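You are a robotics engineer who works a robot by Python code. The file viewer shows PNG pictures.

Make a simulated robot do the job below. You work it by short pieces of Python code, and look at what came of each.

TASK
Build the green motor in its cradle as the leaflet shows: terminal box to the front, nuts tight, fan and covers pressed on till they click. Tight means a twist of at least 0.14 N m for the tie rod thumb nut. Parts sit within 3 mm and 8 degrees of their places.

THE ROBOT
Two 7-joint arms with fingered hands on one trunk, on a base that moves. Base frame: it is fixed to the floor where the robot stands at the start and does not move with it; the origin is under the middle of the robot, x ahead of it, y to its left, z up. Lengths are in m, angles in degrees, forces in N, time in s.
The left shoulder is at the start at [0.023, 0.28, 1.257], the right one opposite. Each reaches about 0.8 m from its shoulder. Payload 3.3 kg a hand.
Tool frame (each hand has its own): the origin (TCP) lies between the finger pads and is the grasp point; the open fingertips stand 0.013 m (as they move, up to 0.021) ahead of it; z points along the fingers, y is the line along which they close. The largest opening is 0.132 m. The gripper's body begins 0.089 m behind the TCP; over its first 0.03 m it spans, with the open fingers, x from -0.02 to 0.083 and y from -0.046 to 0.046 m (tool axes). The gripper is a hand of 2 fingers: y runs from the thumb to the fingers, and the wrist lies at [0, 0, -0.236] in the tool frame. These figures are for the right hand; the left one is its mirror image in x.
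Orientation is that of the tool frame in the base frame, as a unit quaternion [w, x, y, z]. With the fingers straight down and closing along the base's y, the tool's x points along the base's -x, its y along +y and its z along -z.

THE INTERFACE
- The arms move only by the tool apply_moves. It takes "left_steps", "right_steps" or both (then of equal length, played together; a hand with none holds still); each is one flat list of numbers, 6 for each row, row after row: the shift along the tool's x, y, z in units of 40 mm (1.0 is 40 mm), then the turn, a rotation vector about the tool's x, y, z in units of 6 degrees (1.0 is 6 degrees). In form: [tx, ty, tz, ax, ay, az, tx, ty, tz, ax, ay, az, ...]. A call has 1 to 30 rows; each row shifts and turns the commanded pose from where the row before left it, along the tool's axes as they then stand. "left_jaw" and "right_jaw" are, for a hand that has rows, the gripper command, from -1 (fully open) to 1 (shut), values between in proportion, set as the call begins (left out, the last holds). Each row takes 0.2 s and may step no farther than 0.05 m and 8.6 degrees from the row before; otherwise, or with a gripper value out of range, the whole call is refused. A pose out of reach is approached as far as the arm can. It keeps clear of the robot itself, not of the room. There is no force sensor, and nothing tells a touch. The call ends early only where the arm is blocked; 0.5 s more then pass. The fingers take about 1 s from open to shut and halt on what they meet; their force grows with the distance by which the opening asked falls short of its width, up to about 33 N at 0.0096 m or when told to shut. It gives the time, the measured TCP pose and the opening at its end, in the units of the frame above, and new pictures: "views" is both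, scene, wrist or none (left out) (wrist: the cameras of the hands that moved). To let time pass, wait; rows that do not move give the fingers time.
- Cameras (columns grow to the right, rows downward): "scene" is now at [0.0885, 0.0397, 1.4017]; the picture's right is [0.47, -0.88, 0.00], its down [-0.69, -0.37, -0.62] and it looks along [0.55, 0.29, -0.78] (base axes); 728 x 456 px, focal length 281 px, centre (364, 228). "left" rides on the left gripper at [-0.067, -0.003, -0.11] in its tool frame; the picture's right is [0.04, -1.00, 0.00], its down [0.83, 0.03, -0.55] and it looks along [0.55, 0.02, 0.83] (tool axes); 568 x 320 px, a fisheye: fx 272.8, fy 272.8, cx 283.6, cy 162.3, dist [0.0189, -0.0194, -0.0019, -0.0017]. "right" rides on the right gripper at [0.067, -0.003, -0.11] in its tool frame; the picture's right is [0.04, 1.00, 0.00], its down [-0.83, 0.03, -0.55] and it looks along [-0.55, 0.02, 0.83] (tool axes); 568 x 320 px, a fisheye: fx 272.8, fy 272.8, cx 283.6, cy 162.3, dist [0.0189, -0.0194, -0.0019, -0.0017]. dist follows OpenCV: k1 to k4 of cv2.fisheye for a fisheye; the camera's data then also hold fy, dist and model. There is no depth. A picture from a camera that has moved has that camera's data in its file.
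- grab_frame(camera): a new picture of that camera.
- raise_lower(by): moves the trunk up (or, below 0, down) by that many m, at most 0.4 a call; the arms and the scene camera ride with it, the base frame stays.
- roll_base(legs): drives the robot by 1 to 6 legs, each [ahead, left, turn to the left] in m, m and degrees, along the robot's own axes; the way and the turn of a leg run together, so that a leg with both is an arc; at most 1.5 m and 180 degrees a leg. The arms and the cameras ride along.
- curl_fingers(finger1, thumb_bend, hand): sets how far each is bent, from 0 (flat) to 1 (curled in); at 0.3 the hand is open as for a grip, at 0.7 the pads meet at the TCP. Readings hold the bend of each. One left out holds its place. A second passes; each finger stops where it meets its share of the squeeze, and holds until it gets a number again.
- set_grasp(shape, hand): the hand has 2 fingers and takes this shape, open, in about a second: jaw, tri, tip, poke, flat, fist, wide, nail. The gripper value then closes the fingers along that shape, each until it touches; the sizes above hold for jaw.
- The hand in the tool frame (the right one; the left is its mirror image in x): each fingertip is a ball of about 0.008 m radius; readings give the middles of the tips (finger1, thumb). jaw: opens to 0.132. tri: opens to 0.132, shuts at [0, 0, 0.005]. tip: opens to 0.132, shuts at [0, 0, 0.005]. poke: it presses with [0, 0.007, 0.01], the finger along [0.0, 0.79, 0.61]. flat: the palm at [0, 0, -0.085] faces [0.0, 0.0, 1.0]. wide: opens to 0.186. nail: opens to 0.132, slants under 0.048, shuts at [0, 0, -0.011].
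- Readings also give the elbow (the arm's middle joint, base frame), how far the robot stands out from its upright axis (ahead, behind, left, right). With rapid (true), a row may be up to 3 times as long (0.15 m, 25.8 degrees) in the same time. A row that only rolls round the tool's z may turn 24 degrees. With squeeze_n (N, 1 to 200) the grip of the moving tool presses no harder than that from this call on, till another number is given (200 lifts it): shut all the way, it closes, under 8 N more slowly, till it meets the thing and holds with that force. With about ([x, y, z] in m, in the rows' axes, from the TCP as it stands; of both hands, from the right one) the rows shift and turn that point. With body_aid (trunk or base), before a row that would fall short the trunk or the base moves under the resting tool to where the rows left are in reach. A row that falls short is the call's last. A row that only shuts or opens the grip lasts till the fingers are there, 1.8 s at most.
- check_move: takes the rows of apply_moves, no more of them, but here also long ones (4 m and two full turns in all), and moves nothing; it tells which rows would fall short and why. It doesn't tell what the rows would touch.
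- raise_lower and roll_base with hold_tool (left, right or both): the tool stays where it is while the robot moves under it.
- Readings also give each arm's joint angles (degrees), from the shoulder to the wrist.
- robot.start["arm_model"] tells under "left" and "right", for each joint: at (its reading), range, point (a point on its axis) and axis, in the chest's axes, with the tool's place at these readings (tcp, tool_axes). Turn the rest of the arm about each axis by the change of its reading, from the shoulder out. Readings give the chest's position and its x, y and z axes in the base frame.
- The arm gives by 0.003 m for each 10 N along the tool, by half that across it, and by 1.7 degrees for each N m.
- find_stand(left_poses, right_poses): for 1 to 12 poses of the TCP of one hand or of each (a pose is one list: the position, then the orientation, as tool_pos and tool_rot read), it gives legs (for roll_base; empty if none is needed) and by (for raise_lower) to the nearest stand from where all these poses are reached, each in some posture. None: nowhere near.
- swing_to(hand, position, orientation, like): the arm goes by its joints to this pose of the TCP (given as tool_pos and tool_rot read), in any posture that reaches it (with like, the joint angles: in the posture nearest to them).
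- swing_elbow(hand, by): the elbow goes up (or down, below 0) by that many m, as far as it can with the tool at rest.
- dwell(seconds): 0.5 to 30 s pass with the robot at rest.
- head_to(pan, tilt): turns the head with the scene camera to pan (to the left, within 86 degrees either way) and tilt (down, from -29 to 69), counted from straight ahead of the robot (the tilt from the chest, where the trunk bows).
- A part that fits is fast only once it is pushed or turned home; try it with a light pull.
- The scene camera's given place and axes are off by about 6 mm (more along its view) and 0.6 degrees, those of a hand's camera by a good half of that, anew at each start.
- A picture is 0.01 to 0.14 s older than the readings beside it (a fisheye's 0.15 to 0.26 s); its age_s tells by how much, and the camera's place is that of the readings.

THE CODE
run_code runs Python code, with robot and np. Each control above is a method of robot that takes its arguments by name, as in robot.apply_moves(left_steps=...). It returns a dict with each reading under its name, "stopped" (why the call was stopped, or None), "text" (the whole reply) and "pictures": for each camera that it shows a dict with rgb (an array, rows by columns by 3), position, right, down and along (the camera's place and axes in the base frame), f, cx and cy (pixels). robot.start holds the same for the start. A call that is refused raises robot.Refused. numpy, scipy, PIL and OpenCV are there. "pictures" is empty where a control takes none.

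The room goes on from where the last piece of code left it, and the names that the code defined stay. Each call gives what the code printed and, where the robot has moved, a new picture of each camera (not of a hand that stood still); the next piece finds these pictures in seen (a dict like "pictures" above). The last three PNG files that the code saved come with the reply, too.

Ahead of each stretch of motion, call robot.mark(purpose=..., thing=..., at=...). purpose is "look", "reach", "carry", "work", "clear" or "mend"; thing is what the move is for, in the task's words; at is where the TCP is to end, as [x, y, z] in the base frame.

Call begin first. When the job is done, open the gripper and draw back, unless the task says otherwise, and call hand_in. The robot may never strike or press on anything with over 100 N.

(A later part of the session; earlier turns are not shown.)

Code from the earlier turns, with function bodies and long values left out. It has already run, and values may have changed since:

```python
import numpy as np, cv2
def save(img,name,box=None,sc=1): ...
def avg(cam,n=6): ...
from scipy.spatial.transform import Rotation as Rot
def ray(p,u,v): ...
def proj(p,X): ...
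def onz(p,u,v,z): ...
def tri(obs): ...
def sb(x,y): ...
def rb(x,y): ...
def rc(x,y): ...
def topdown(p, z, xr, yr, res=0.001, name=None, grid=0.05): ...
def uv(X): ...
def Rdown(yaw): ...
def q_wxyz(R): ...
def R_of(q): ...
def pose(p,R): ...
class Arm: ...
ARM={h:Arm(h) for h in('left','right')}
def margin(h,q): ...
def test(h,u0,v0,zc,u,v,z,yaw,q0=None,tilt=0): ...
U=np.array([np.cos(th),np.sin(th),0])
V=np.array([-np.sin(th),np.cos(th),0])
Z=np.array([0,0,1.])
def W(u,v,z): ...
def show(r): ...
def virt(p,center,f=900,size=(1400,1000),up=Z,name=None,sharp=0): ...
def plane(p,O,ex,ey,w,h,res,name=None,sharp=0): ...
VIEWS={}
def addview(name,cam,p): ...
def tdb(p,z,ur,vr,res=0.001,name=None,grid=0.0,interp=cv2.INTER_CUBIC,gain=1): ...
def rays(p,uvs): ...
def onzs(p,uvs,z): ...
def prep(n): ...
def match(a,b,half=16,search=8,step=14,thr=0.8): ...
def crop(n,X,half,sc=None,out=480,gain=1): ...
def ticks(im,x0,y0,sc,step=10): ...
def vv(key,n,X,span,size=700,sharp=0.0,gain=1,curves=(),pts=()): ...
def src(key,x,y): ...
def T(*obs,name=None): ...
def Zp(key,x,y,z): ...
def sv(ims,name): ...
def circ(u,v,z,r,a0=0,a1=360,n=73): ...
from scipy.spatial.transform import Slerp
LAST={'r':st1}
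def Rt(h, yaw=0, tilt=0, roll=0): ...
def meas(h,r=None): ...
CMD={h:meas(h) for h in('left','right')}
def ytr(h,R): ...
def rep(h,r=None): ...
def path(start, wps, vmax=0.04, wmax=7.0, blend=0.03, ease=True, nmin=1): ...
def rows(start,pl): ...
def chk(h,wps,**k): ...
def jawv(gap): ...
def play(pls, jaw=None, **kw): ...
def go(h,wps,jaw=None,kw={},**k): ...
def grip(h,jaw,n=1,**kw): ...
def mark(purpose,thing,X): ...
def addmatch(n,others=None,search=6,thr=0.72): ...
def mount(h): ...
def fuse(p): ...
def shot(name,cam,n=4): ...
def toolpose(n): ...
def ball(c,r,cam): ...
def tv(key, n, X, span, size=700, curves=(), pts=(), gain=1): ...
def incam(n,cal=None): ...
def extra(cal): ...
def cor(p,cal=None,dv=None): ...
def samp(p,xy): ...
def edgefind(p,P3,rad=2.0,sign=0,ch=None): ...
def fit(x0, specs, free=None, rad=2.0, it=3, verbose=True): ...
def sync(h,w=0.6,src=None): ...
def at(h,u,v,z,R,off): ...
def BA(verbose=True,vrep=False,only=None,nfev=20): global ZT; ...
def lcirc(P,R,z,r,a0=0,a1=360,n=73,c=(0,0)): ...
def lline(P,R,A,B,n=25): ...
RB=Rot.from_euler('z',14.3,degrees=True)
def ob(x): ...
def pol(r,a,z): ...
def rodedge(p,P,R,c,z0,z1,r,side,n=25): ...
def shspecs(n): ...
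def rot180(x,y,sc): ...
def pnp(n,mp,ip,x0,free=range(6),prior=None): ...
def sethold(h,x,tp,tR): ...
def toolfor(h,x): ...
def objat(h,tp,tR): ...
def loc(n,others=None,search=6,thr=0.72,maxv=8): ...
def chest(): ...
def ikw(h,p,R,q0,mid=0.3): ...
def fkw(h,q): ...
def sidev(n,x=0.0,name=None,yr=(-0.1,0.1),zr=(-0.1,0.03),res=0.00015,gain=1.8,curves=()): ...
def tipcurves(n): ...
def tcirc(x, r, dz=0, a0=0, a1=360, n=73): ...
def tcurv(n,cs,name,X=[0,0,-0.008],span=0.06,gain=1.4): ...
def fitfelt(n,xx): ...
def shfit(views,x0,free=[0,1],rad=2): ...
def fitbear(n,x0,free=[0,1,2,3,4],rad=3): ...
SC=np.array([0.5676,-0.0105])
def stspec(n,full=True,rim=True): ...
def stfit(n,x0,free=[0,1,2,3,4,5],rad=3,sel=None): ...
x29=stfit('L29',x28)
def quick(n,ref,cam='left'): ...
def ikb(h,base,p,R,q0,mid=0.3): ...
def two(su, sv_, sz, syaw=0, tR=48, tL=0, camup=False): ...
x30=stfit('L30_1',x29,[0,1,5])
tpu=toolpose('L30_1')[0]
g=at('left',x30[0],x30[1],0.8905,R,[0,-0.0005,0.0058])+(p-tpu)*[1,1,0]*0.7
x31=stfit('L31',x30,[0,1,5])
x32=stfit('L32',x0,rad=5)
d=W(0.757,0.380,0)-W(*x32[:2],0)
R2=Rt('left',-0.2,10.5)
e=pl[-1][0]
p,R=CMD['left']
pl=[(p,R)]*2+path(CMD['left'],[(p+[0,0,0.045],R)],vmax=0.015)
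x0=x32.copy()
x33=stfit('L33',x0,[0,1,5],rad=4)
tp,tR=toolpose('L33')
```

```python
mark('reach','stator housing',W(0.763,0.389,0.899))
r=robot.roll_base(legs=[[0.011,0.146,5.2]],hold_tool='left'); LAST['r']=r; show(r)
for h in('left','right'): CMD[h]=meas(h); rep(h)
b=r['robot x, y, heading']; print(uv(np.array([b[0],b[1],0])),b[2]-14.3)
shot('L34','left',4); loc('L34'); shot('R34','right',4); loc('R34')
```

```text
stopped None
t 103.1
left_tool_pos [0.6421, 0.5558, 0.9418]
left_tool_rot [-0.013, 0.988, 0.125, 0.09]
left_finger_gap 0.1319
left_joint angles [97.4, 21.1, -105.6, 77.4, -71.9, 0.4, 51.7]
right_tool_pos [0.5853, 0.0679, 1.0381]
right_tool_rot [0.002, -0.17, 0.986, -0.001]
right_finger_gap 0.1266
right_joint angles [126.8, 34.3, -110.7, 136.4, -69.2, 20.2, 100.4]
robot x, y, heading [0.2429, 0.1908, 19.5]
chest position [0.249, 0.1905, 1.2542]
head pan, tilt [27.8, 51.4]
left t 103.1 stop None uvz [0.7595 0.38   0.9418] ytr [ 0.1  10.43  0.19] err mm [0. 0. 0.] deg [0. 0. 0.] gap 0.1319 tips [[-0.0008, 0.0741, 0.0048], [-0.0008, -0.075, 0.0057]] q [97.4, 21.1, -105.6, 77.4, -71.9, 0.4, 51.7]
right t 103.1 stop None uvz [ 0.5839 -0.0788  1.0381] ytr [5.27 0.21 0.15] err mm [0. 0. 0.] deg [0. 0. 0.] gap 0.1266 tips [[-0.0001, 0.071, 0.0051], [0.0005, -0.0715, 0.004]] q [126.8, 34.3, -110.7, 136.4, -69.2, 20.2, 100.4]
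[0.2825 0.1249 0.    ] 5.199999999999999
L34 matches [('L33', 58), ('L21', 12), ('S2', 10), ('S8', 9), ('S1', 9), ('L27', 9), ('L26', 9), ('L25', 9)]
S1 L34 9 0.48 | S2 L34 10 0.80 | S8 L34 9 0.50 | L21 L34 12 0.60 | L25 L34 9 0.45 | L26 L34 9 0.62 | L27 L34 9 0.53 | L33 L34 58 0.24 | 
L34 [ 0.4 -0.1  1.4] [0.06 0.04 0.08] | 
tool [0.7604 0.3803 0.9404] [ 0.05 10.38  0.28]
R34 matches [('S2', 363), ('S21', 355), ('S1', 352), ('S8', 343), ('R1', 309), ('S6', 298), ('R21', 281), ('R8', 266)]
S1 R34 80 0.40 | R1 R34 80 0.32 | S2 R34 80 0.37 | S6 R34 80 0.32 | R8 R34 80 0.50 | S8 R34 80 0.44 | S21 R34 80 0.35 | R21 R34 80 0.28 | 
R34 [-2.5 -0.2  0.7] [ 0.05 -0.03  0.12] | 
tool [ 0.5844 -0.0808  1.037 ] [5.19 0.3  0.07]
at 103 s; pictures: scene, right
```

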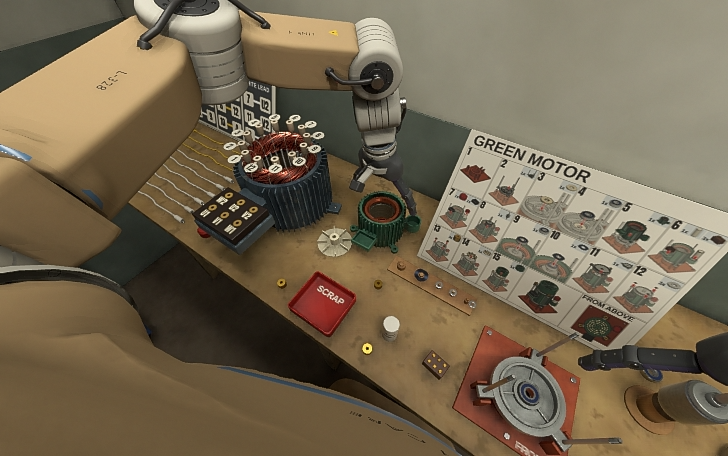

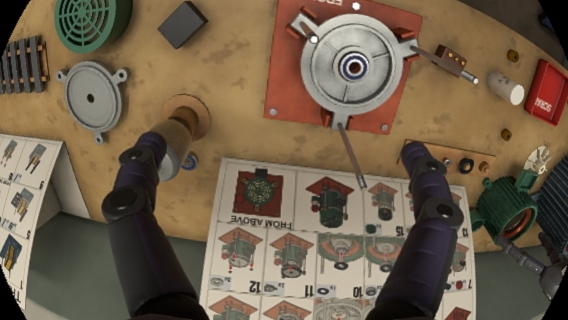

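```python
CMD['left']=(toolpose('L34')[0],Rt('left',0,10.45,0.15)); CMD['right']=(toolpose('R34')[0],Rt('right',5.2,0.3,0.1))
def handpts(h,pose_,shape='jaw',gap=0.106):
    s=1 if h=='right' else -1; out=[]
    def cap(a,b,r,n=8,tag=''):
        for t in np.linspace(0,1,n): out.append((np.array(a)*(1-t)+np.array(b)*t,r,tag))
    ty=gap/2+0.008
    if shape=='jaw':
        DIP=(np.interp(gap,[0.0,0.012,0.06,0.106,0.132],[0.022,0.028,0.047,0.0625,0.070]),np.interp(gap,[0,0.06,0.106],[-0.013,-0.013,-0.018])); PIP=(np.interp(gap,[0.0,0.012,0.06,0.106,0.132],[0.040,0.044,0.055,0.060,0.058]),np.interp(gap,[0,0.106],[-0.041,-0.049])); tz=0.0055
    else: DIP=(ty+0.022,-0.019); PIP=(np.interp(gap,[0,0.027,0.044],[0.053,0.057,0.060]),-0.05); tz=-0.0113
    for sg in(1,-1):
        cap((0,sg*ty,tz),(0,sg*DIP[0],DIP[1]),0.0085,5,'distal'); cap((-0.004,sg*DIP[0],DIP[1]),(0.004,sg*DIP[0],DIP[1]),0.008,2,'DIP')
        cap((0,sg*DIP[0],DIP[1]),(0,sg*PIP[0],PIP[1]),0.010,5,'middle'); cap((-0.004,sg*PIP[0],PIP[1]),(0.004,sg*PIP[0],PIP[1]),0.010,2,'PIP')
        cap((0,sg*PIP[0],PIP[1]),(0,sg*0.027,-0.09),0.011,7,'prox')
    for z in(-0.105,-0.12,-0.135): cap((0,-0.024,z),(0,0.024,z),0.022,5,'palm')
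    cap((0,0,-0.165),(0,0,-0.236),0.040,6,'wrist')
    cap((s*0.067,-0.003,-0.11),(s*0.075,-0.003,-0.125),0.021,2,'camera'); cap((s*0.06,0,-0.125),(s*0.02,0,-0.14),0.012,4,'bracket')
    p,R=pose_; return p+R.apply(np.array([o[0] for o in out])),np.array([o[1] for o in out]),[o[2] for o in out]
def hh(A,B):
    D=np.linalg.norm(A[0][:,None]-B[0][None],axis=2)-A[1][:,None]-B[1][None]; best={}
    for i,a in enumerate(A[2]):
        j=D[i].argmin(); k=(a,B[2][j]); best[k]=min(best.get(k,9),D[i,j])
    return [(k,round(v*1e3,1)) for k,v in sorted(best.items(),key=lambda t:t[1])[:4]]
def cyl(u,v,z0,z1,r,tag):
    def f(P):
        q=np.stack([P@U,P@V,P[:,2]],1); dr=np.hypot(q[:,0]-u,q[:,1]-v)-r; dz=np.maximum(z0-q[:,2],q[:,2]-z1)
        return np.where((dr<0)&(dz<0),np.maximum(dr,dz),np.hypot(np.maximum(dr,0),np.maximum(dz,0)))
    return (tag,f)
def box(c,R,half,tag):
    def f(P):
        d=np.abs(R.inv().apply(P-c))-half; return np.linalg.norm(np.maximum(d,0),axis=1)+np.minimum(d.max(1),0)
    return (tag,f)
LEAF=box(W(0.813,0.055,0.955)+W(0.002,0,-0.001),RB*Rot.from_euler('y',28.6,degrees=True),np.array([0.003,0.208,0.152]),'leaflet')
def rodsobs(): return [cyl(*(SC+pol(0.07,a-0.4,0)[:2]),0.86,0.988,0.0025,'rod%d'%a) for a in(0,120,240)]
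def stobs(u,v,z): return [box(W(u-0.074,v,z+0.047),RB,np.array([0.022,0.024,0.006]),'box'),cyl(u+0.0412,v-0.0686,z+0.02,z+0.044,0.0178,'cup')]
BLUE=cyl(0.675,0.685,0.82,1.08,0.145,'blue')
def he(H,obs):
    o=[]
    for tag,f in obs:
        d=f(H[0])-H[1]; o.append((round(d.min()*1e3,1),tag,H[2][d.argmin()]))
    return sorted(o)[:4]
def two(su,sv_,sz,syaw=0,tR=50,tL=0,oL=0.010,oR=0.017,hL=0.073,hR=0.070,camup=True):
    d=RB.apply(pol(1,240+syaw,0)); c=W(su,sv_,sz)
    RL=Rt('left',-120+syaw,tL); pL=c-oL*d+hL*Z-RL.apply([0,-0.0005,0.0055])
    RR=Rt('right',60+syaw,tR) if not camup else Rt('right',-120+syaw,-tR); pR=c+oR*d+hR*Z-RR.apply([0,-0.001,0.0055])
    return {'left':(pL,RL),'right':(pR,RR)}
for cu in(True,False):
    G=two(*x33[:2],0.82,0.36,camup=cu); A=handpts('left',G['left']); B=handpts('right',G['right'],gap=0.104)
    print(cu,hh(A,B)); print('  pick L',he(A,[LEAF,BLUE]+stobs(*x33[:2],0.82)),'\n  pick R',he(handpts('right',G['right'],gap=0.125),[LEAF]+stobs(*x33[:2],0.82)))
    G=two(*SC,0.872,-0.4,camup=cu)
    for gp in(0.105,0.125): print('  place',he(handpts('left',G['left'],gap=gp),rodsobs()+[LEAF]),he(handpts('right',G['right'],gap=gp),rodsobs()))
def chk2(pls):
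    n=max(len(p) for p in pls.values()); pls={h:p+[p[-1]]*(n-len(p)) for h,p in pls.items()}
    if n>30: idx=np.linspace(0,n-1,30).astype(int); pls={h:[p[i] for i in idx] for h,p in pls.items()}
    r=robot.check_move(**{h+'_steps':rows(CMD[h],p) for h,p in pls.items()}); print(n,'rows:',r['text']); return r
for cu in(True,False):
    G=two(*x33[:2],0.82,0.36,camup=cu); pL,RL=G['left']; pR,RR=G['right']
    plL=path(CMD['left'],[(pL+[0,0,0.04],RL),(pL,RL)])
    pre=pR-RR.apply([0,0,0.075])
    plR=path(CMD['right'],[(W(0.62,0.13,1.03),Rt('right',-60,-15) if cu else Rt('right',35,25)),(pre,RR),(pR,RR)])
    chk2({'left':plL,'right':plR})
```

```text
True [(('distal', 'distal'), np.float64(10.2)), (('DIP', 'distal'), np.float64(18.6)), (('middle', 'distal'), np.float64(19.3)), (('wrist', 'camera'), np.float64(24.1))]
  pick L [(np.float64(16.8), 'box', 'distal'), (np.float64(34.9), 'cup', 'distal'), (np.float64(83.0), 'leaflet', 'PIP'), (np.float64(98.7), 'blue', 'camera')] 
  pick R [(np.float64(8.5), 'box', 'distal'), (np.float64(17.9), 'cup', 'distal'), (np.float64(26.8), 'leaflet', 'PIP')]
  place [(np.float64(10.5), 'rod0', 'DIP'), (np.float64(10.6), 'rod120', 'DIP'), (np.float64(80.8), 'rod240', 'palm'), (np.float64(151.5), 'leaflet', 'distal')] [(np.float64(16.4), 'rod240', 'palm'), (np.float64(41.0), 'rod0', 'distal'), (np.float64(41.0), 'rod120', 'distal')]
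  place [(np.float64(11.6), 'rod0', 'DIP'), (np.float64(11.8), 'rod120', 'PIP'), (np.float64(80.8), 'rod240', 'palm'), (np.float64(144.0), 'leaflet', 'distal')] [(np.float64(16.4), 'rod240', 'palm'), (np.float64(41.8), 'rod120', 'distal'), (np.float64(42.1), 'rod0', 'distal')]
False [(('distal', 'distal'), np.float64(10.2)), (('DIP', 'distal'), np.float64(18.6)), (('middle', 'distal'), np.float64(19.4)), (('middle', 'DIP'), np.float64(30.6))]
  pick L [(np.float64(16.8), 'box', 'distal'), (np.float64(34.9), 'cup', 'distal'), (np.float64(83.0), 'leaflet', 'PIP'), (np.float64(98.7), 'blue', 'camera')] 
  pick R [(np.float64(8.5), 'box', 'distal'), (np.float64(17.9), 'cup', 'distal'), (np.float64(28.3), 'leaflet', 'PIP')]
  place [(np.float64(10.5), 'rod0', 'DIP'), (np.float64(10.6), 'rod120', 'DIP'), (np.float64(80.8), 'rod240', 'palm'), (np.float64(151.5), 'leaflet', 'distal')] [(np.float64(16.4), 'rod240', 'palm'), (np.float64(41.0), 'rod0', 'distal'), (np.float64(41.0), 'rod120', 'distal')]
  place [(np.float64(11.6), 'rod0', 'DIP'), (np.float64(11.8), 'rod120', 'PIP'), (np.float64(80.8), 'rod240', 'palm'), (np.float64(144.0), 'leaflet', 'distal')] [(np.float64(16.4), 'rod240', 'palm'), (np.float64(41.8), 'rod0', 'distal'), (np.float64(42.1), 'rod120', 'distal')]
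23 rows: right hand would fall short: row 23 (row 23: the arm would meet the robot's body; short by 0.007 m and 0.0 degrees; the last pose is in reach with the trunk moved by -0.05 m; with body_aid the robot looks for a place from which the rows are in reach)
left fingertips at the last pose, as now bent (base frame): [[0.57, 0.585, 0.895], [0.714, 0.546, 0.895]]
right fingertips at the last pose, as now bent (base frame): [[0.705, 0.522, 0.891], [0.565, 0.559, 0.891]]
20 rows: right hand would fall short: row 15 (row 15: the arm would meet the robot's body; short by 0.01 m and 0.0 degrees; the last pose is in reach with the trunk moved by -0.05 m; with body_aid the robot looks for a place from which the rows are in reach)
left fingertips at the last pose, as now bent (base frame): [[0.57, 0.585, 0.895], [0.714, 0.546, 0.895]]
right fingertips at the last pose, as now bent (base frame): [[0.564, 0.56, 0.891], [0.702, 0.521, 0.892]]
at 103 s; pictures: scene
```

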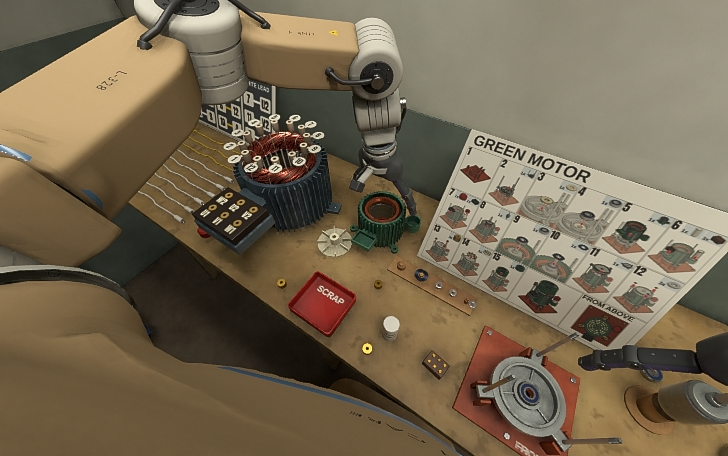

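```python
def plans(G,cu=True,back=0.075):
    pL,RL=G['left']; pR,RR=G['right']
    plL=path(CMD['left'],[(pL+[0,0,0.04],RL),(pL,RL)])
    pre=pR-RR.apply([0,0,back])
    plR=path(CMD['right'],[(W(0.62,0.13,1.03),Rt('right',-60,-15) if cu else Rt('right',35,25)),(pre,RR),(pR,RR)])
    return plL,plR
G=two(*x33[:2],0.82,0.36); plL,plR=plans(G)
print('left away'); chk2({'left':path(CMD['left'],[(W(0.65,0.5,1.15),CMD['left'][1])]),'right':plR})
for kw in[dict(tR=56),dict(tR=50,oR=0.024),dict(tR=45),dict(tR=56,oL=0.013,oR=0.02)]:
    G=two(*x33[:2],0.82,0.36,**kw); plL,plR=plans(G); print(kw); chk2({'left':plL,'right':plR})
```

```text
left away
23 rows: right hand would fall short: row 23 (row 23: the arm would meet the robot's body; short by 0.007 m and 0.0 degrees; the last pose is in reach with the trunk moved by -0.05 m; with body_aid the robot looks for a place from which the rows are in reach)
left fingertips at the last pose, as now bent (base frame): [[0.524, 0.573, 1.146], [0.487, 0.718, 1.146]]
right fingertips at the last pose, as now bent (base frame): [[0.705, 0.522, 0.891], [0.565, 0.559, 0.891]]
{'tR': 56}
23 rows: every row is in reach
left fingertips at the last pose, as now bent (base frame): [[0.57, 0.585, 0.895], [0.714, 0.546, 0.895]]
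right fingertips at the last pose, as now bent (base frame): [[0.704, 0.522, 0.891], [0.565, 0.559, 0.892]]
{'tR': 50, 'oR': 0.024}
23 rows: every row is in reach
left fingertips at the last pose, as now bent (base frame): [[0.57, 0.585, 0.895], [0.714, 0.546, 0.895]]
right fingertips at the last pose, as now bent (base frame): [[0.703, 0.515, 0.891], [0.564, 0.552, 0.892]]
{'tR': 45}
23 rows: right hand would fall short: row 22, 23 (row 22: the arm would meet the robot's body; short by 0.01 m and 0.0 degrees; no clear posture reaches the last pose from here; it does with the base 0.1 m ahead and 0.0 to the left; with body_aid the robot looks for a place from which the rows are in reach)
left fingertips at the last pose, as now bent (base frame): [[0.57, 0.585, 0.895], [0.714, 0.546, 0.895]]
right fingertips at the last pose, as now bent (base frame): [[0.705, 0.522, 0.892], [0.566, 0.559, 0.892]]
{'tR': 56, 'oL': 0.013, 'oR': 0.02}
23 rows: every row is in reach
left fingertips at the last pose, as now bent (base frame): [[0.571, 0.588, 0.895], [0.715, 0.549, 0.895]]
right fingertips at the last pose, as now bent (base frame): [[0.704, 0.519, 0.891], [0.565, 0.556, 0.892]]
at 103 s; pictures: scene
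```

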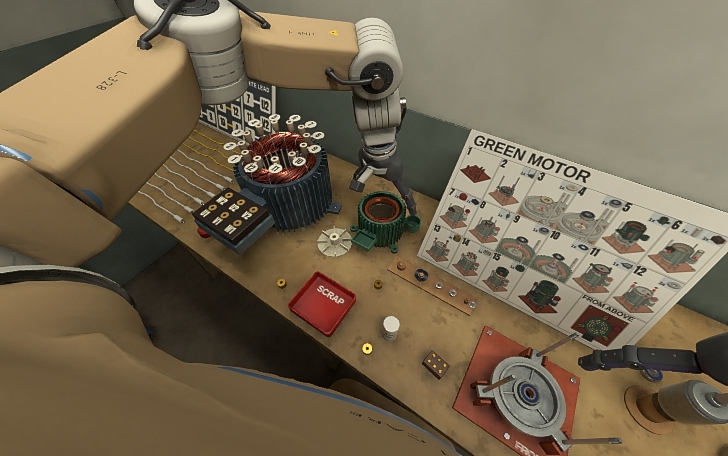

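```python
CAPA=cyl(0.545,0.237,0.82,0.887,0.015,'capacitor'); ROTOR=cyl(0.676,-0.207,0.82,0.99,0.028,'rotor')
def sweep(h,pl,obs,shape='jaw',gap=0.132,other=None):
    best={}
    P=[CMD[h]]+pl
    for i in range(len(P)-1):
        for t in(0.5,1.0):
            ps=(P[i][0]*(1-t)+P[i+1][0]*t,Slerp([0,1],Rot.concatenate([P[i][1],P[i+1][1]]))(t)); H=handpts(h,ps,shape,gap)
            for d,tag,part in he(H,obs)+([(hh(H,other[min(i,len(other)-1)])[0][1],'other hand','')] if other else []):
                if d<best.get(tag,(1e9,))[0]: best[tag]=(float(d),part,i)
    print(h,'clearance mm',sorted(best.items(),key=lambda t:t[1][0])[:5])
KW=dict(tR=57,oL=0.011,oR=0.017,hL=0.073,hR=0.070)
G=two(*x33[:2],0.82,0.36,**KW); pL,RL=G['left']; pR,RR=G['right']
BODY=cyl(*x33[:2],0.82,0.908,0.057,'stator')
plL=path(CMD['left'],[(pL+[0,0,0.042],RL)],wmax=7)
pre=pR-RR.apply([0,0,0.035])+[0,0,0.035]
plR=path(CMD['right'],[(W(0.61,0.10,1.055),Rt('right',-55,-15)),(W(0.675,0.26,1.0),Rt('right',-110,-48)),(pre,RR)],vmax=0.035,blend=0.05)
sweep('left',plL,[LEAF,BLUE,BODY]); oth=[handpts('left',p,gap=0.132) for p in plL]
sweep('right',plR,[LEAF,BODY,CAPA,ROTOR]+rodsobs(),other=oth)
chk2({'left':plL,'right':plR})
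G2=two(*SC,0.872,-0.4,**KW); print(he(handpts('left',G2['left'],gap=0.105),rodsobs()),he(handpts('right',G2['right'],gap=0.105),rodsobs()), hh(handpts('left',G2['left']),handpts('right',G2['right'],gap=0.104)))
```

```text
left clearance mm [('stator', (17.0, 'distal', 8)), ('leaflet', (48.3, 'distal', 0)), ('blue', (62.1, 'camera', 10))]
right clearance mm [('leaflet', (23.6, 'middle', 22)), ('stator', (38.1, 'distal', 22)), ('other hand', (38.8, '', 22)), ('rod240', (50.9, 'distal', 4)), ('rod120', (51.4, 'distal', 9))]
23 rows: every row is in reach
left fingertips at the last pose, as now bent (base frame): [[0.571, 0.586, 0.936], [0.714, 0.547, 0.936]]
right fingertips at the last pose, as now bent (base frame): [[0.697, 0.493, 0.945], [0.558, 0.531, 0.946]]
[(np.float64(9.5), 'rod0', 'DIP'), (np.float64(9.6), 'rod120', 'DIP'), (np.float64(81.5), 'rod240', 'palm')] [(np.float64(17.8), 'rod240', 'palm'), (np.float64(41.0), 'rod0', 'distal'), (np.float64(41.0), 'rod120', 'distal')] [(('distal', 'distal'), np.float64(11.2)), (('DIP', 'distal'), np.float64(19.3)), (('middle', 'distal'), np.float64(20.1)), (('middle', 'DIP'), np.float64(38.5))]
at 103 s; pictures: scene
```

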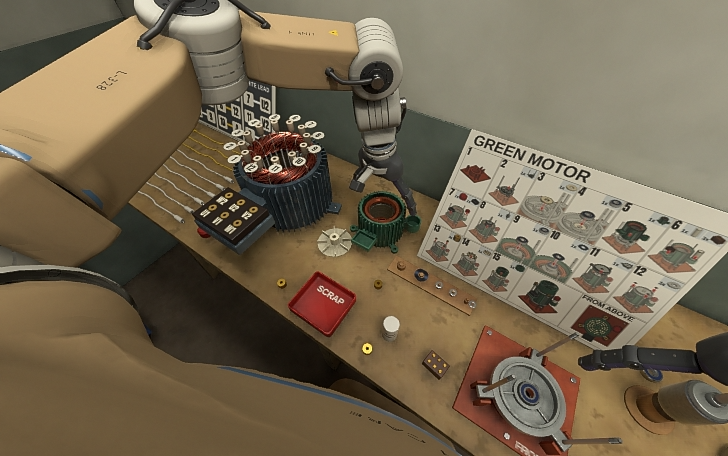

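```python
r=play({'left':plL,'right':plR},{'left':-1,'right':-1}); print(uv(np.array(r['right_elbow'])),uv(np.array(r['left_elbow'])))
shot('L35','left',6); loc('L35'); shot('R35','right',4); loc('R35')
sv([cv2.resize(VIEWS[n]['rgb'][::-1,::-1],None,fx=1.3,fy=1.3) for n in('L35','R35')],'a.png')
```

```text
left t 108.8 stop None uvz [0.7608 0.3912 0.9412] ytr [-119.41   -0.16   -0.02] err mm [-2.3  1.1  0.7] deg [-0.02 -0.16 -0.23] gap 0.1319 tips [[-0.0008, 0.0741, 0.0048], [-0.0008, -0.075, 0.0057]] q [103.7, 9.4, -127.4, 59.9, -64.7, 27.9, -72.0]
right t 108.8 stop None uvz [0.733  0.3389 0.9491] ytr [-119.36  -57.05   -0.05] err mm [-0.8  3.5  2. ] deg [ 0.18  0.05 -0.15] gap 0.1299 tips [[-0.0004, 0.0745, 0.0049], [-0.0003, -0.0731, 0.0044]] q [46.3, -5.2, -61.3, 75.7, -26.1, -38.8, 138.1]
[ 0.5387 -0.0837  1.0622] [0.5642 0.4549 1.3052]
L35 matches [('S6', 116), ('S21', 113), ('S8', 112), ('S1', 109), ('S2', 108), ('S0', 104), ('R1', 83), ('L9', 78)]
S0 L35 80 0.57 | S1 L35 80 0.48 | R1 L35 80 0.51 | S2 L35 80 0.40 | S6 L35 80 0.56 | S8 L35 80 0.46 | L9 L35 78 0.50 | S21 L35 80 0.43 | 
L35 [0.9 0.3 0.3] [-0.12  0.15  0.2 ] | 
tool [0.7617 0.39   0.9413] [-119.54   -0.07    0.15]
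R35 matches [('L28', 39), ('L35', 32), ('R1', 30), ('S1', 29), ('S2', 28), ('S0', 28), ('S6', 24), ('S21', 23)]
S0 R35 28 0.52 | S1 R35 29 0.43 | R1 R35 30 0.69 | S2 R35 28 0.58 | S6 R35 24 0.54 | S21 R35 23 0.63 | L28 R35 39 0.29 | L35 R35 32 0.45 | 
R35 [0.8 1.4 1.1] [-0.2  -0.04  0.  ] | 
tool [0.7333 0.3372 0.947 ] [-119.4   -56.86   -0.01]
at 109 s; pictures: scene, right, left, a.png
```

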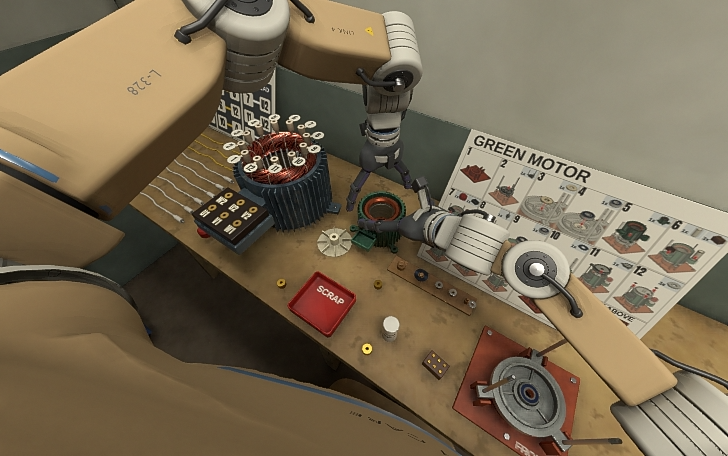

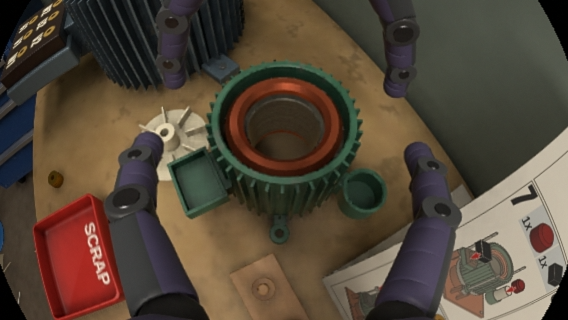

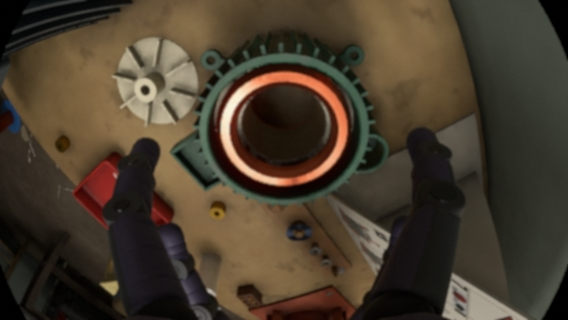

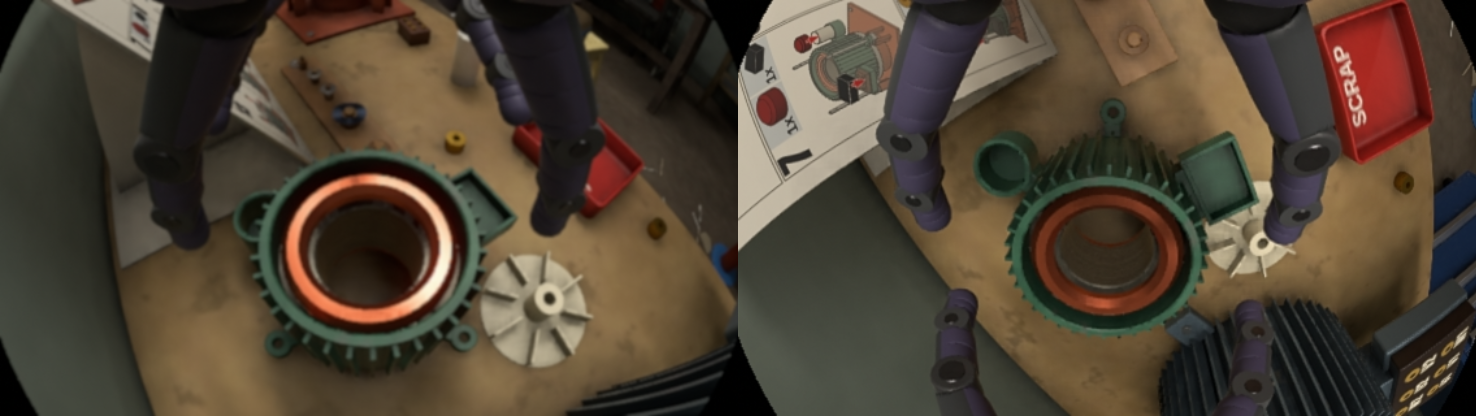

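```python
r=robot.swing_elbow(hand='right',by=0.13); LAST['r']=r; rep('right'); print(uv(np.array(r['right_elbow']))); print(r['text'][-400:])
shot('R36','right',4); loc('R36'); shot('S36','scene',3); loc('S36')
def stspec2(n):
    p=cor(n); out=[]
    def az(x): 
        P,R=ob(x); d=R.inv().apply(p['position']-P); return np.degrees(np.arctan2(d[1],d[0]))
    out.append((n,lambda x:lcirc(*ob(x),x[6],x[7],az(x)+110,az(x)+250),dict(ch=[0,1,0])))
    out.append((n,lambda x:lcirc(*ob(x),x[6],x[7],az(x)-65,az(x)+65),dict(ch=[-1,1,0])))
    for a in((0,120) if n[0]=='L' else (240,)):
        c=pol(0.07,a,0)
        out+=[(n,lambda x,c=c:lcirc(*ob(x),x[9],x[10],0,360,30,c),dict(ch=[0,1,0])),(n,lambda x,c=c,a=a:lcirc(*ob(x),x[9],x[11],a-100,a+100,30,c),dict(ch=[-1,1,0]))]
    return out
sp=stspec2('L35')+stspec2('R36')
x36=fit(x33,sp,free=[0,1,5],rad=2.5,it=5)
for n in('L35','R36'): fit(x36,stspec2(n),free=[0,1,5],rad=2,it=4)
sv([vv('g',n,W(*x36[:2],0.87),0.22,gain=1.7,curves=[s[1](x36) for s in stspec2(n)]) for n in('L35','R36')],'a.png')
```

```text
right t 110.0 stop None uvz [0.7332 0.3388 0.9489] ytr [-119.52  -57.22    0.06] err mm [-0.6  3.3  1.8] deg [ 0.16  0.22 -0.06] gap 0.1299 tips [[-0.0004, 0.0745, 0.0049], [-0.0003, -0.0731, 0.0044]] q [67.6, -1.8, -92.6, 76.4, -18.6, -29.7, 171.4]
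[ 0.594  -0.094   1.1434]
71.4]
right_elbow: [0.5988, 0.0556, 1.1434]
right hand out of reach, approached as far as the arm can: row 1
trunk travel left (down, up): [-0.537, 0.224]
robot x, y, heading: [0.2429, 0.1907, 19.5]
stands out: [0.578, 0.3, 0.383, 0.333]
chest position: [0.2499, 0.1917, 1.2556]
chest axes: [[0.9425, 0.3338, -0.0169], [-0.3339, 0.9426, -0.001], [0.0156, 0.0065, 0.9999]]
head pan, tilt: [27.8, 51.4]
R36 matches [('R35', 178), ('S2', 85), ('S21', 83), ('S1', 81), ('S6', 79), ('S8', 77), ('L23', 44), ('S0', 43)]
S0 R36 43 0.55 | S1 R36 80 0.39 | S2 R36 80 0.40 | S6 R36 79 0.41 | S8 R36 77 0.43 | S21 R36 80 0.49 | L23 R36 44 0.27 | R35 R36 80 0.28 | 
R36 [ 0.2  1.3 -0.2] [-0.12  0.14 -0.  ] | 
tool [0.7331 0.3369 0.9481] [-119.36  -57.07   -0.23]
S36 matches [('S1', 306), ('S21', 303), ('S2', 295), ('S8', 286), ('S6', 266), ('S0', 227), ('R1', 157), ('R34', 155)]
S0 S36 80 0.46 | S1 S36 80 0.32 | R1 S36 80 0.32 | S2 S36 80 0.29 | S6 S36 80 0.29 | S8 S36 80 0.29 | S21 S36 80 0.34 | R34 S36 80 0.54 | 
S36 [-0.2  0.7  0.6] [ 0.    0.01 -0.  ] | 
fit [0.7576 0.3804 0.82   0.     0.     0.0035 0.0881 0.0464 0.052  0.0069 0.0031 0.0087] n [14, 66, 24, 30, 27, 30, 70, 72, 20, 30] mad [1.01, 0.6, 0.68, 0.29, 0.74, 0.43, 0.87, 0.18, 0.92, 0.18]
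fit [ 0.7569  0.3803  0.82    0.      0.     -0.0041  0.0881  0.0464  0.052   0.0069  0.0031  0.0087] n [26, 65, 21, 20, 23, 30] mad [1.01, 0.27, 0.45, 0.32, 0.64, 0.29]
fit [ 0.758   0.3803  0.82    0.      0.     -0.0019  0.0881  0.0464  0.052   0.0069  0.0031  0.0087] n [73, 69, 20, 30] mad [0.72, 0.24, 1.02, 0.34]
at 110 s; pictures: scene, a.png
```

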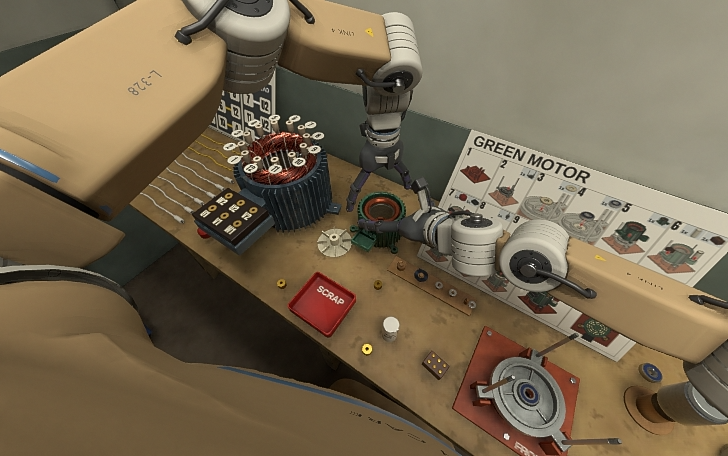

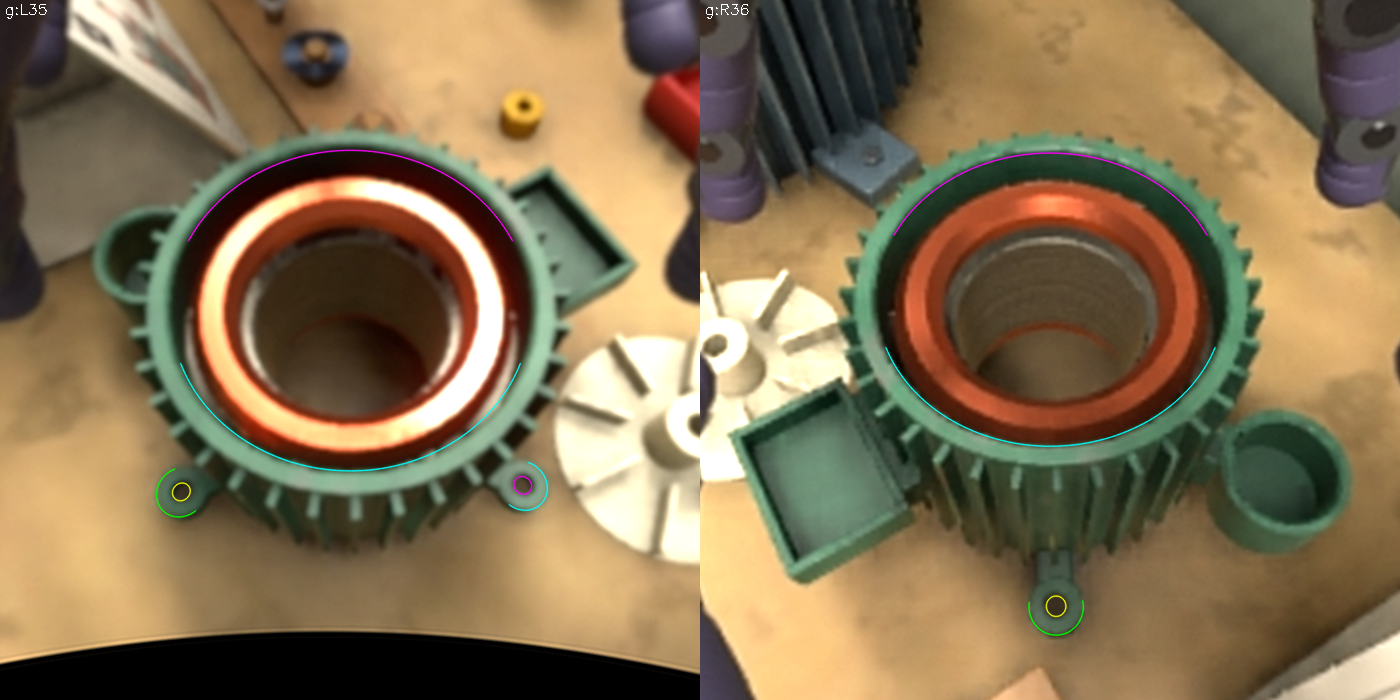

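```python
def ikfix(h,p,R,q0,j,val):
    c,M=chest(); M=Rot.from_matrix(M).as_matrix(); a=ARM[h]; rg=a.rg.copy(); a.rg=rg.copy(); a.rg[j]=[val-1e-3,val+1e-3]; q0=np.array(q0,float); q0[j]=val
    try: q,e=a.ik(M.T@(p-c),M.T@R.as_matrix(),q0)
    finally: a.rg=rg
    return q,e
G=two(*x36[:2],0.82,0.0,**KW); pR,RR=G['right']
q=np.array(LAST['r']['right_joint angles'])
print('model elbow now',uv(fkw('right',q)[2][3]))
for q7 in(171,160,150,140):
    q2,e=ikfix('right',pR,RR,q,6,q7); pts=fkw('right',q2)[2]; print(q7,np.round(q2),round(e,4),'elbow',uv(pts[3]),'p4',uv(pts[4]),'wrist',uv(pts[5]))
chk2({'right':path(CMD['right'],[(pR,RR)],vmax=0.01)})
sv([vv('g','S36',W(0.56,-0.05,1.0),0.5,size=900,gain=1.3)],'a.png')
```

```text
model elbow now [ 0.5928 -0.0944  1.1405]
171 [  65.  -12. -102.   54.  -10.  -18.  171.] 0.0 elbow [ 0.57   -0.0452  1.1283] p4 [0.6382 0.1282 1.0555] wrist [0.6486 0.1895 1.0217]
160 [ 60. -11. -92.  54. -12. -20. 160.] 0.0001 elbow [ 0.5616 -0.049   1.1109] p4 [0.6378 0.1261 1.0512] wrist [0.6486 0.1895 1.0217]
150 [ 55. -11. -83.  53. -14. -21. 150.] 0.0001 elbow [ 0.5519 -0.05    1.0959] p4 [0.6368 0.1244 1.0467] wrist [0.6486 0.1895 1.0217]
140 [ 51. -12. -74.  53. -16. -23. 140.] 0.0 elbow [ 0.5406 -0.0486  1.0822] p4 [0.6351 0.1231 1.0419] wrist [0.6486 0.1895 1.0217]
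8 rows: every row is in reach
right fingertips at the last pose, as now bent (base frame): [[0.706, 0.521, 0.891], [0.563, 0.56, 0.892]]
at 110 s; pictures: scene, a.png
```

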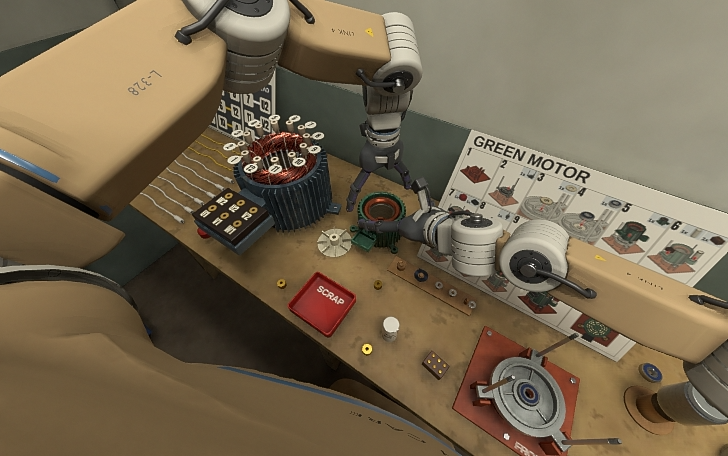

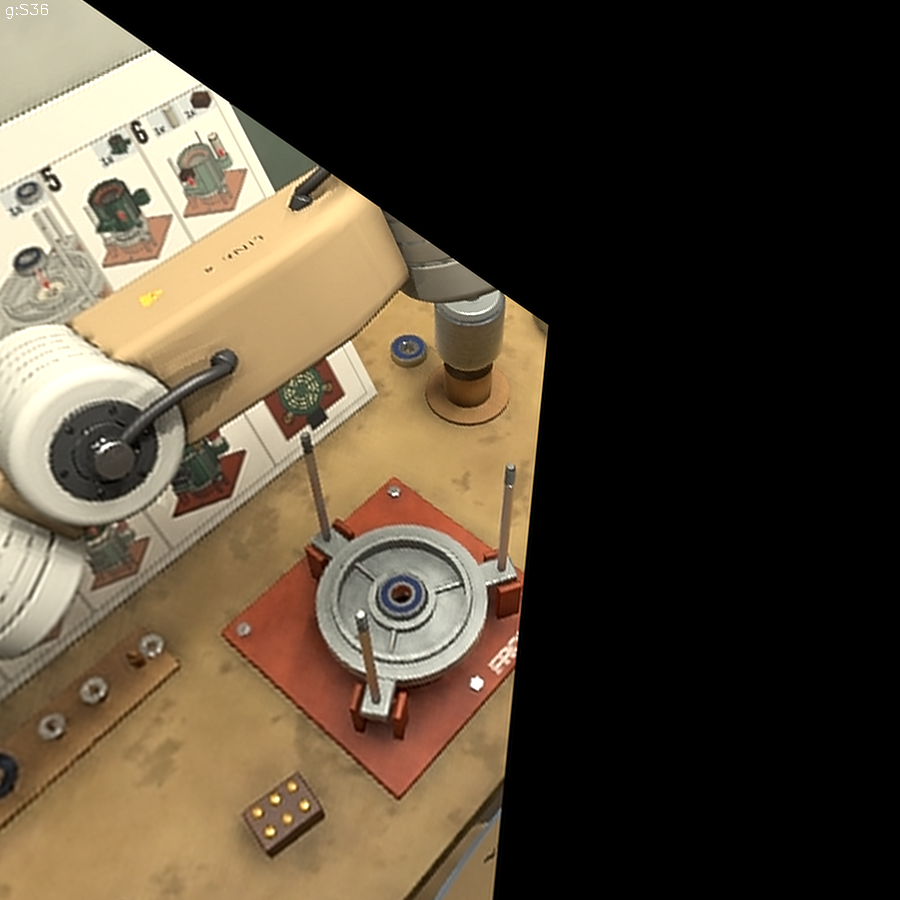

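```python
CMD['left']=(toolpose('L35')[0],CMD['left'][1]); CMD['right']=(0.5*(toolpose('R35')[0]+toolpose('R36')[0]),CMD['right'][1])
ST=np.array([0.7577,0.3803])
G=two(*ST,0.82,0.0,**KW); pL,RL=G['left']; pR,RR=G['right']
plL=path(CMD['left'],[(pL,RL)],vmax=0.008)
plR=path(CMD['right'],[(pR-RR.apply([0,0,0.012])+[0,0,0.004],RR),(pR,RR)],vmax=0.012,blend=0.006)
BODY=cyl(*ST,0.82,0.904,0.057,'stator')
sweep('right',plR,[LEAF,BODY]+stobs(*ST,0.82),other=[handpts('left',p,gap=0.132) for p in plL])
r=play({'left':plL,'right':plR}); print(uv(np.array(r['right_elbow'])))
shot('L37','left',6); loc('L37'); shot('R37','right',4); loc('R37')
x37=fit(x36,stspec2('L37')+stspec2('R37'),free=[0,1,5],rad=2,it=5)
def tipsin(n,x):
    tp,tR=toolpose(n); h=VIEWS[n]['cam']; t=tp+tR.apply(np.array(VIEWS[n]['read'][h+'_fingertips'])*[0,1,1]); P,R=ob(x)
    q=(R*Rot.from_euler('z',240,degrees=True)).inv().apply(t-P); print(n,'tips (toward 240, across, height) mm',np.round(q*1e3,1).tolist(),'cmd-act',np.round(uv(CMD[h][0]-tp)*1e3,1))
tipsin('L37',x37); tipsin('R37',x37)
sv([vv('g',n,W(*x37[:2],0.87),0.24,gain=1.7,curves=[s[1](x37) for s in stspec2(n)]) for n in('L37','R37')],'a.png')
```

```text
right clearance mm [('box', (8.5, 'distal', 6)), ('stator', (9.5, 'distal', 6)), ('other hand', (11.2, '', 6)), ('cup', (17.9, 'distal', 6)), ('leaflet', (22.1, 'PIP', 4))]
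left t 111.7 stop None uvz [0.7633 0.3916 0.8999] ytr [-120.15   -0.14   -0.18] err mm [0.5 1.5 1.4] deg [-0.18 -0.14  0.15] gap 0.1319 tips [[-0.0008, 0.0741, 0.0048], [-0.0008, -0.075, 0.0057]] q [98.1, 7.8, -129.1, 55.8, -60.9, 26.4, -72.8]
right t 111.7 stop None uvz [0.7484 0.3632 0.8929] ytr [-119.99  -57.04    0.11] err mm [ 0.6  2.1 -0.1] deg [ 0.11  0.04 -0.  ] gap 0.1299 tips [[-0.0004, 0.0745, 0.0049], [-0.0003, -0.0731, 0.0044]] q [56.4, -10.7, -84.8, 55.3, -13.8, -22.0, 152.7]
[ 0.5545 -0.0528  1.0992]
L37 matches [('L35', 94), ('S0', 78), ('S8', 76), ('S6', 76), ('S2', 74), ('S1', 74), ('S36', 72), ('S21', 71)]
S0 L37 78 0.51 | S1 L37 74 0.40 | S2 L37 74 0.40 | S6 L37 76 0.51 | S8 L37 76 0.53 | S21 L37 71 0.38 | L35 L37 80 0.28 | S36 L37 72 0.35 | 
L37 [-0.3  0.9  0.5] [-0.15  0.05  0.08] | 
tool [0.7625 0.3896 0.8998] [-120.1     0.04   -0.07]
R37 matches [('R36', 63), ('S8', 60), ('S6', 59), ('S21', 58), ('S1', 58), ('S2', 55), ('R35', 55), ('S0', 49)]
S0 R37 49 0.54 | S1 R37 58 0.50 | S2 R37 55 0.51 | S6 R37 59 0.46 | S8 R37 60 0.53 | S21 R37 58 0.49 | R35 R37 55 0.30 | R36 R37 63 0.31 | 
R37 [-0.5  1.3 -1.5] [-0.1  -0.09 -0.09] | 
tool [0.7466 0.3615 0.8937] [-119.86  -56.9     0.11]
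fit [0.7579 0.3801 0.82   0.     0.     0.0015 0.0881 0.0464 0.052  0.0069 0.0031 0.0087] n [58, 69, 23, 30, 28, 28, 69, 65, 10, 30] mad [0.97, 0.21, 0.71, 0.23, 0.78, 0.67, 0.92, 0.41, 0.88, 0.16]
L37 tips (toward 240, across, height) mm [[-10.8, -74.8, 75.1], [-10.3, 74.3, 74.1]] cmd-act [ 0.2  0.5 -1.3]
R37 tips (toward 240, across, height) mm [[17.4, 74.0, 70.9], [18.2, -73.6, 71.4]] cmd-act [ 1.2 -0.4 -0.7]
at 112 s; pictures: scene, right, left, a.png
```

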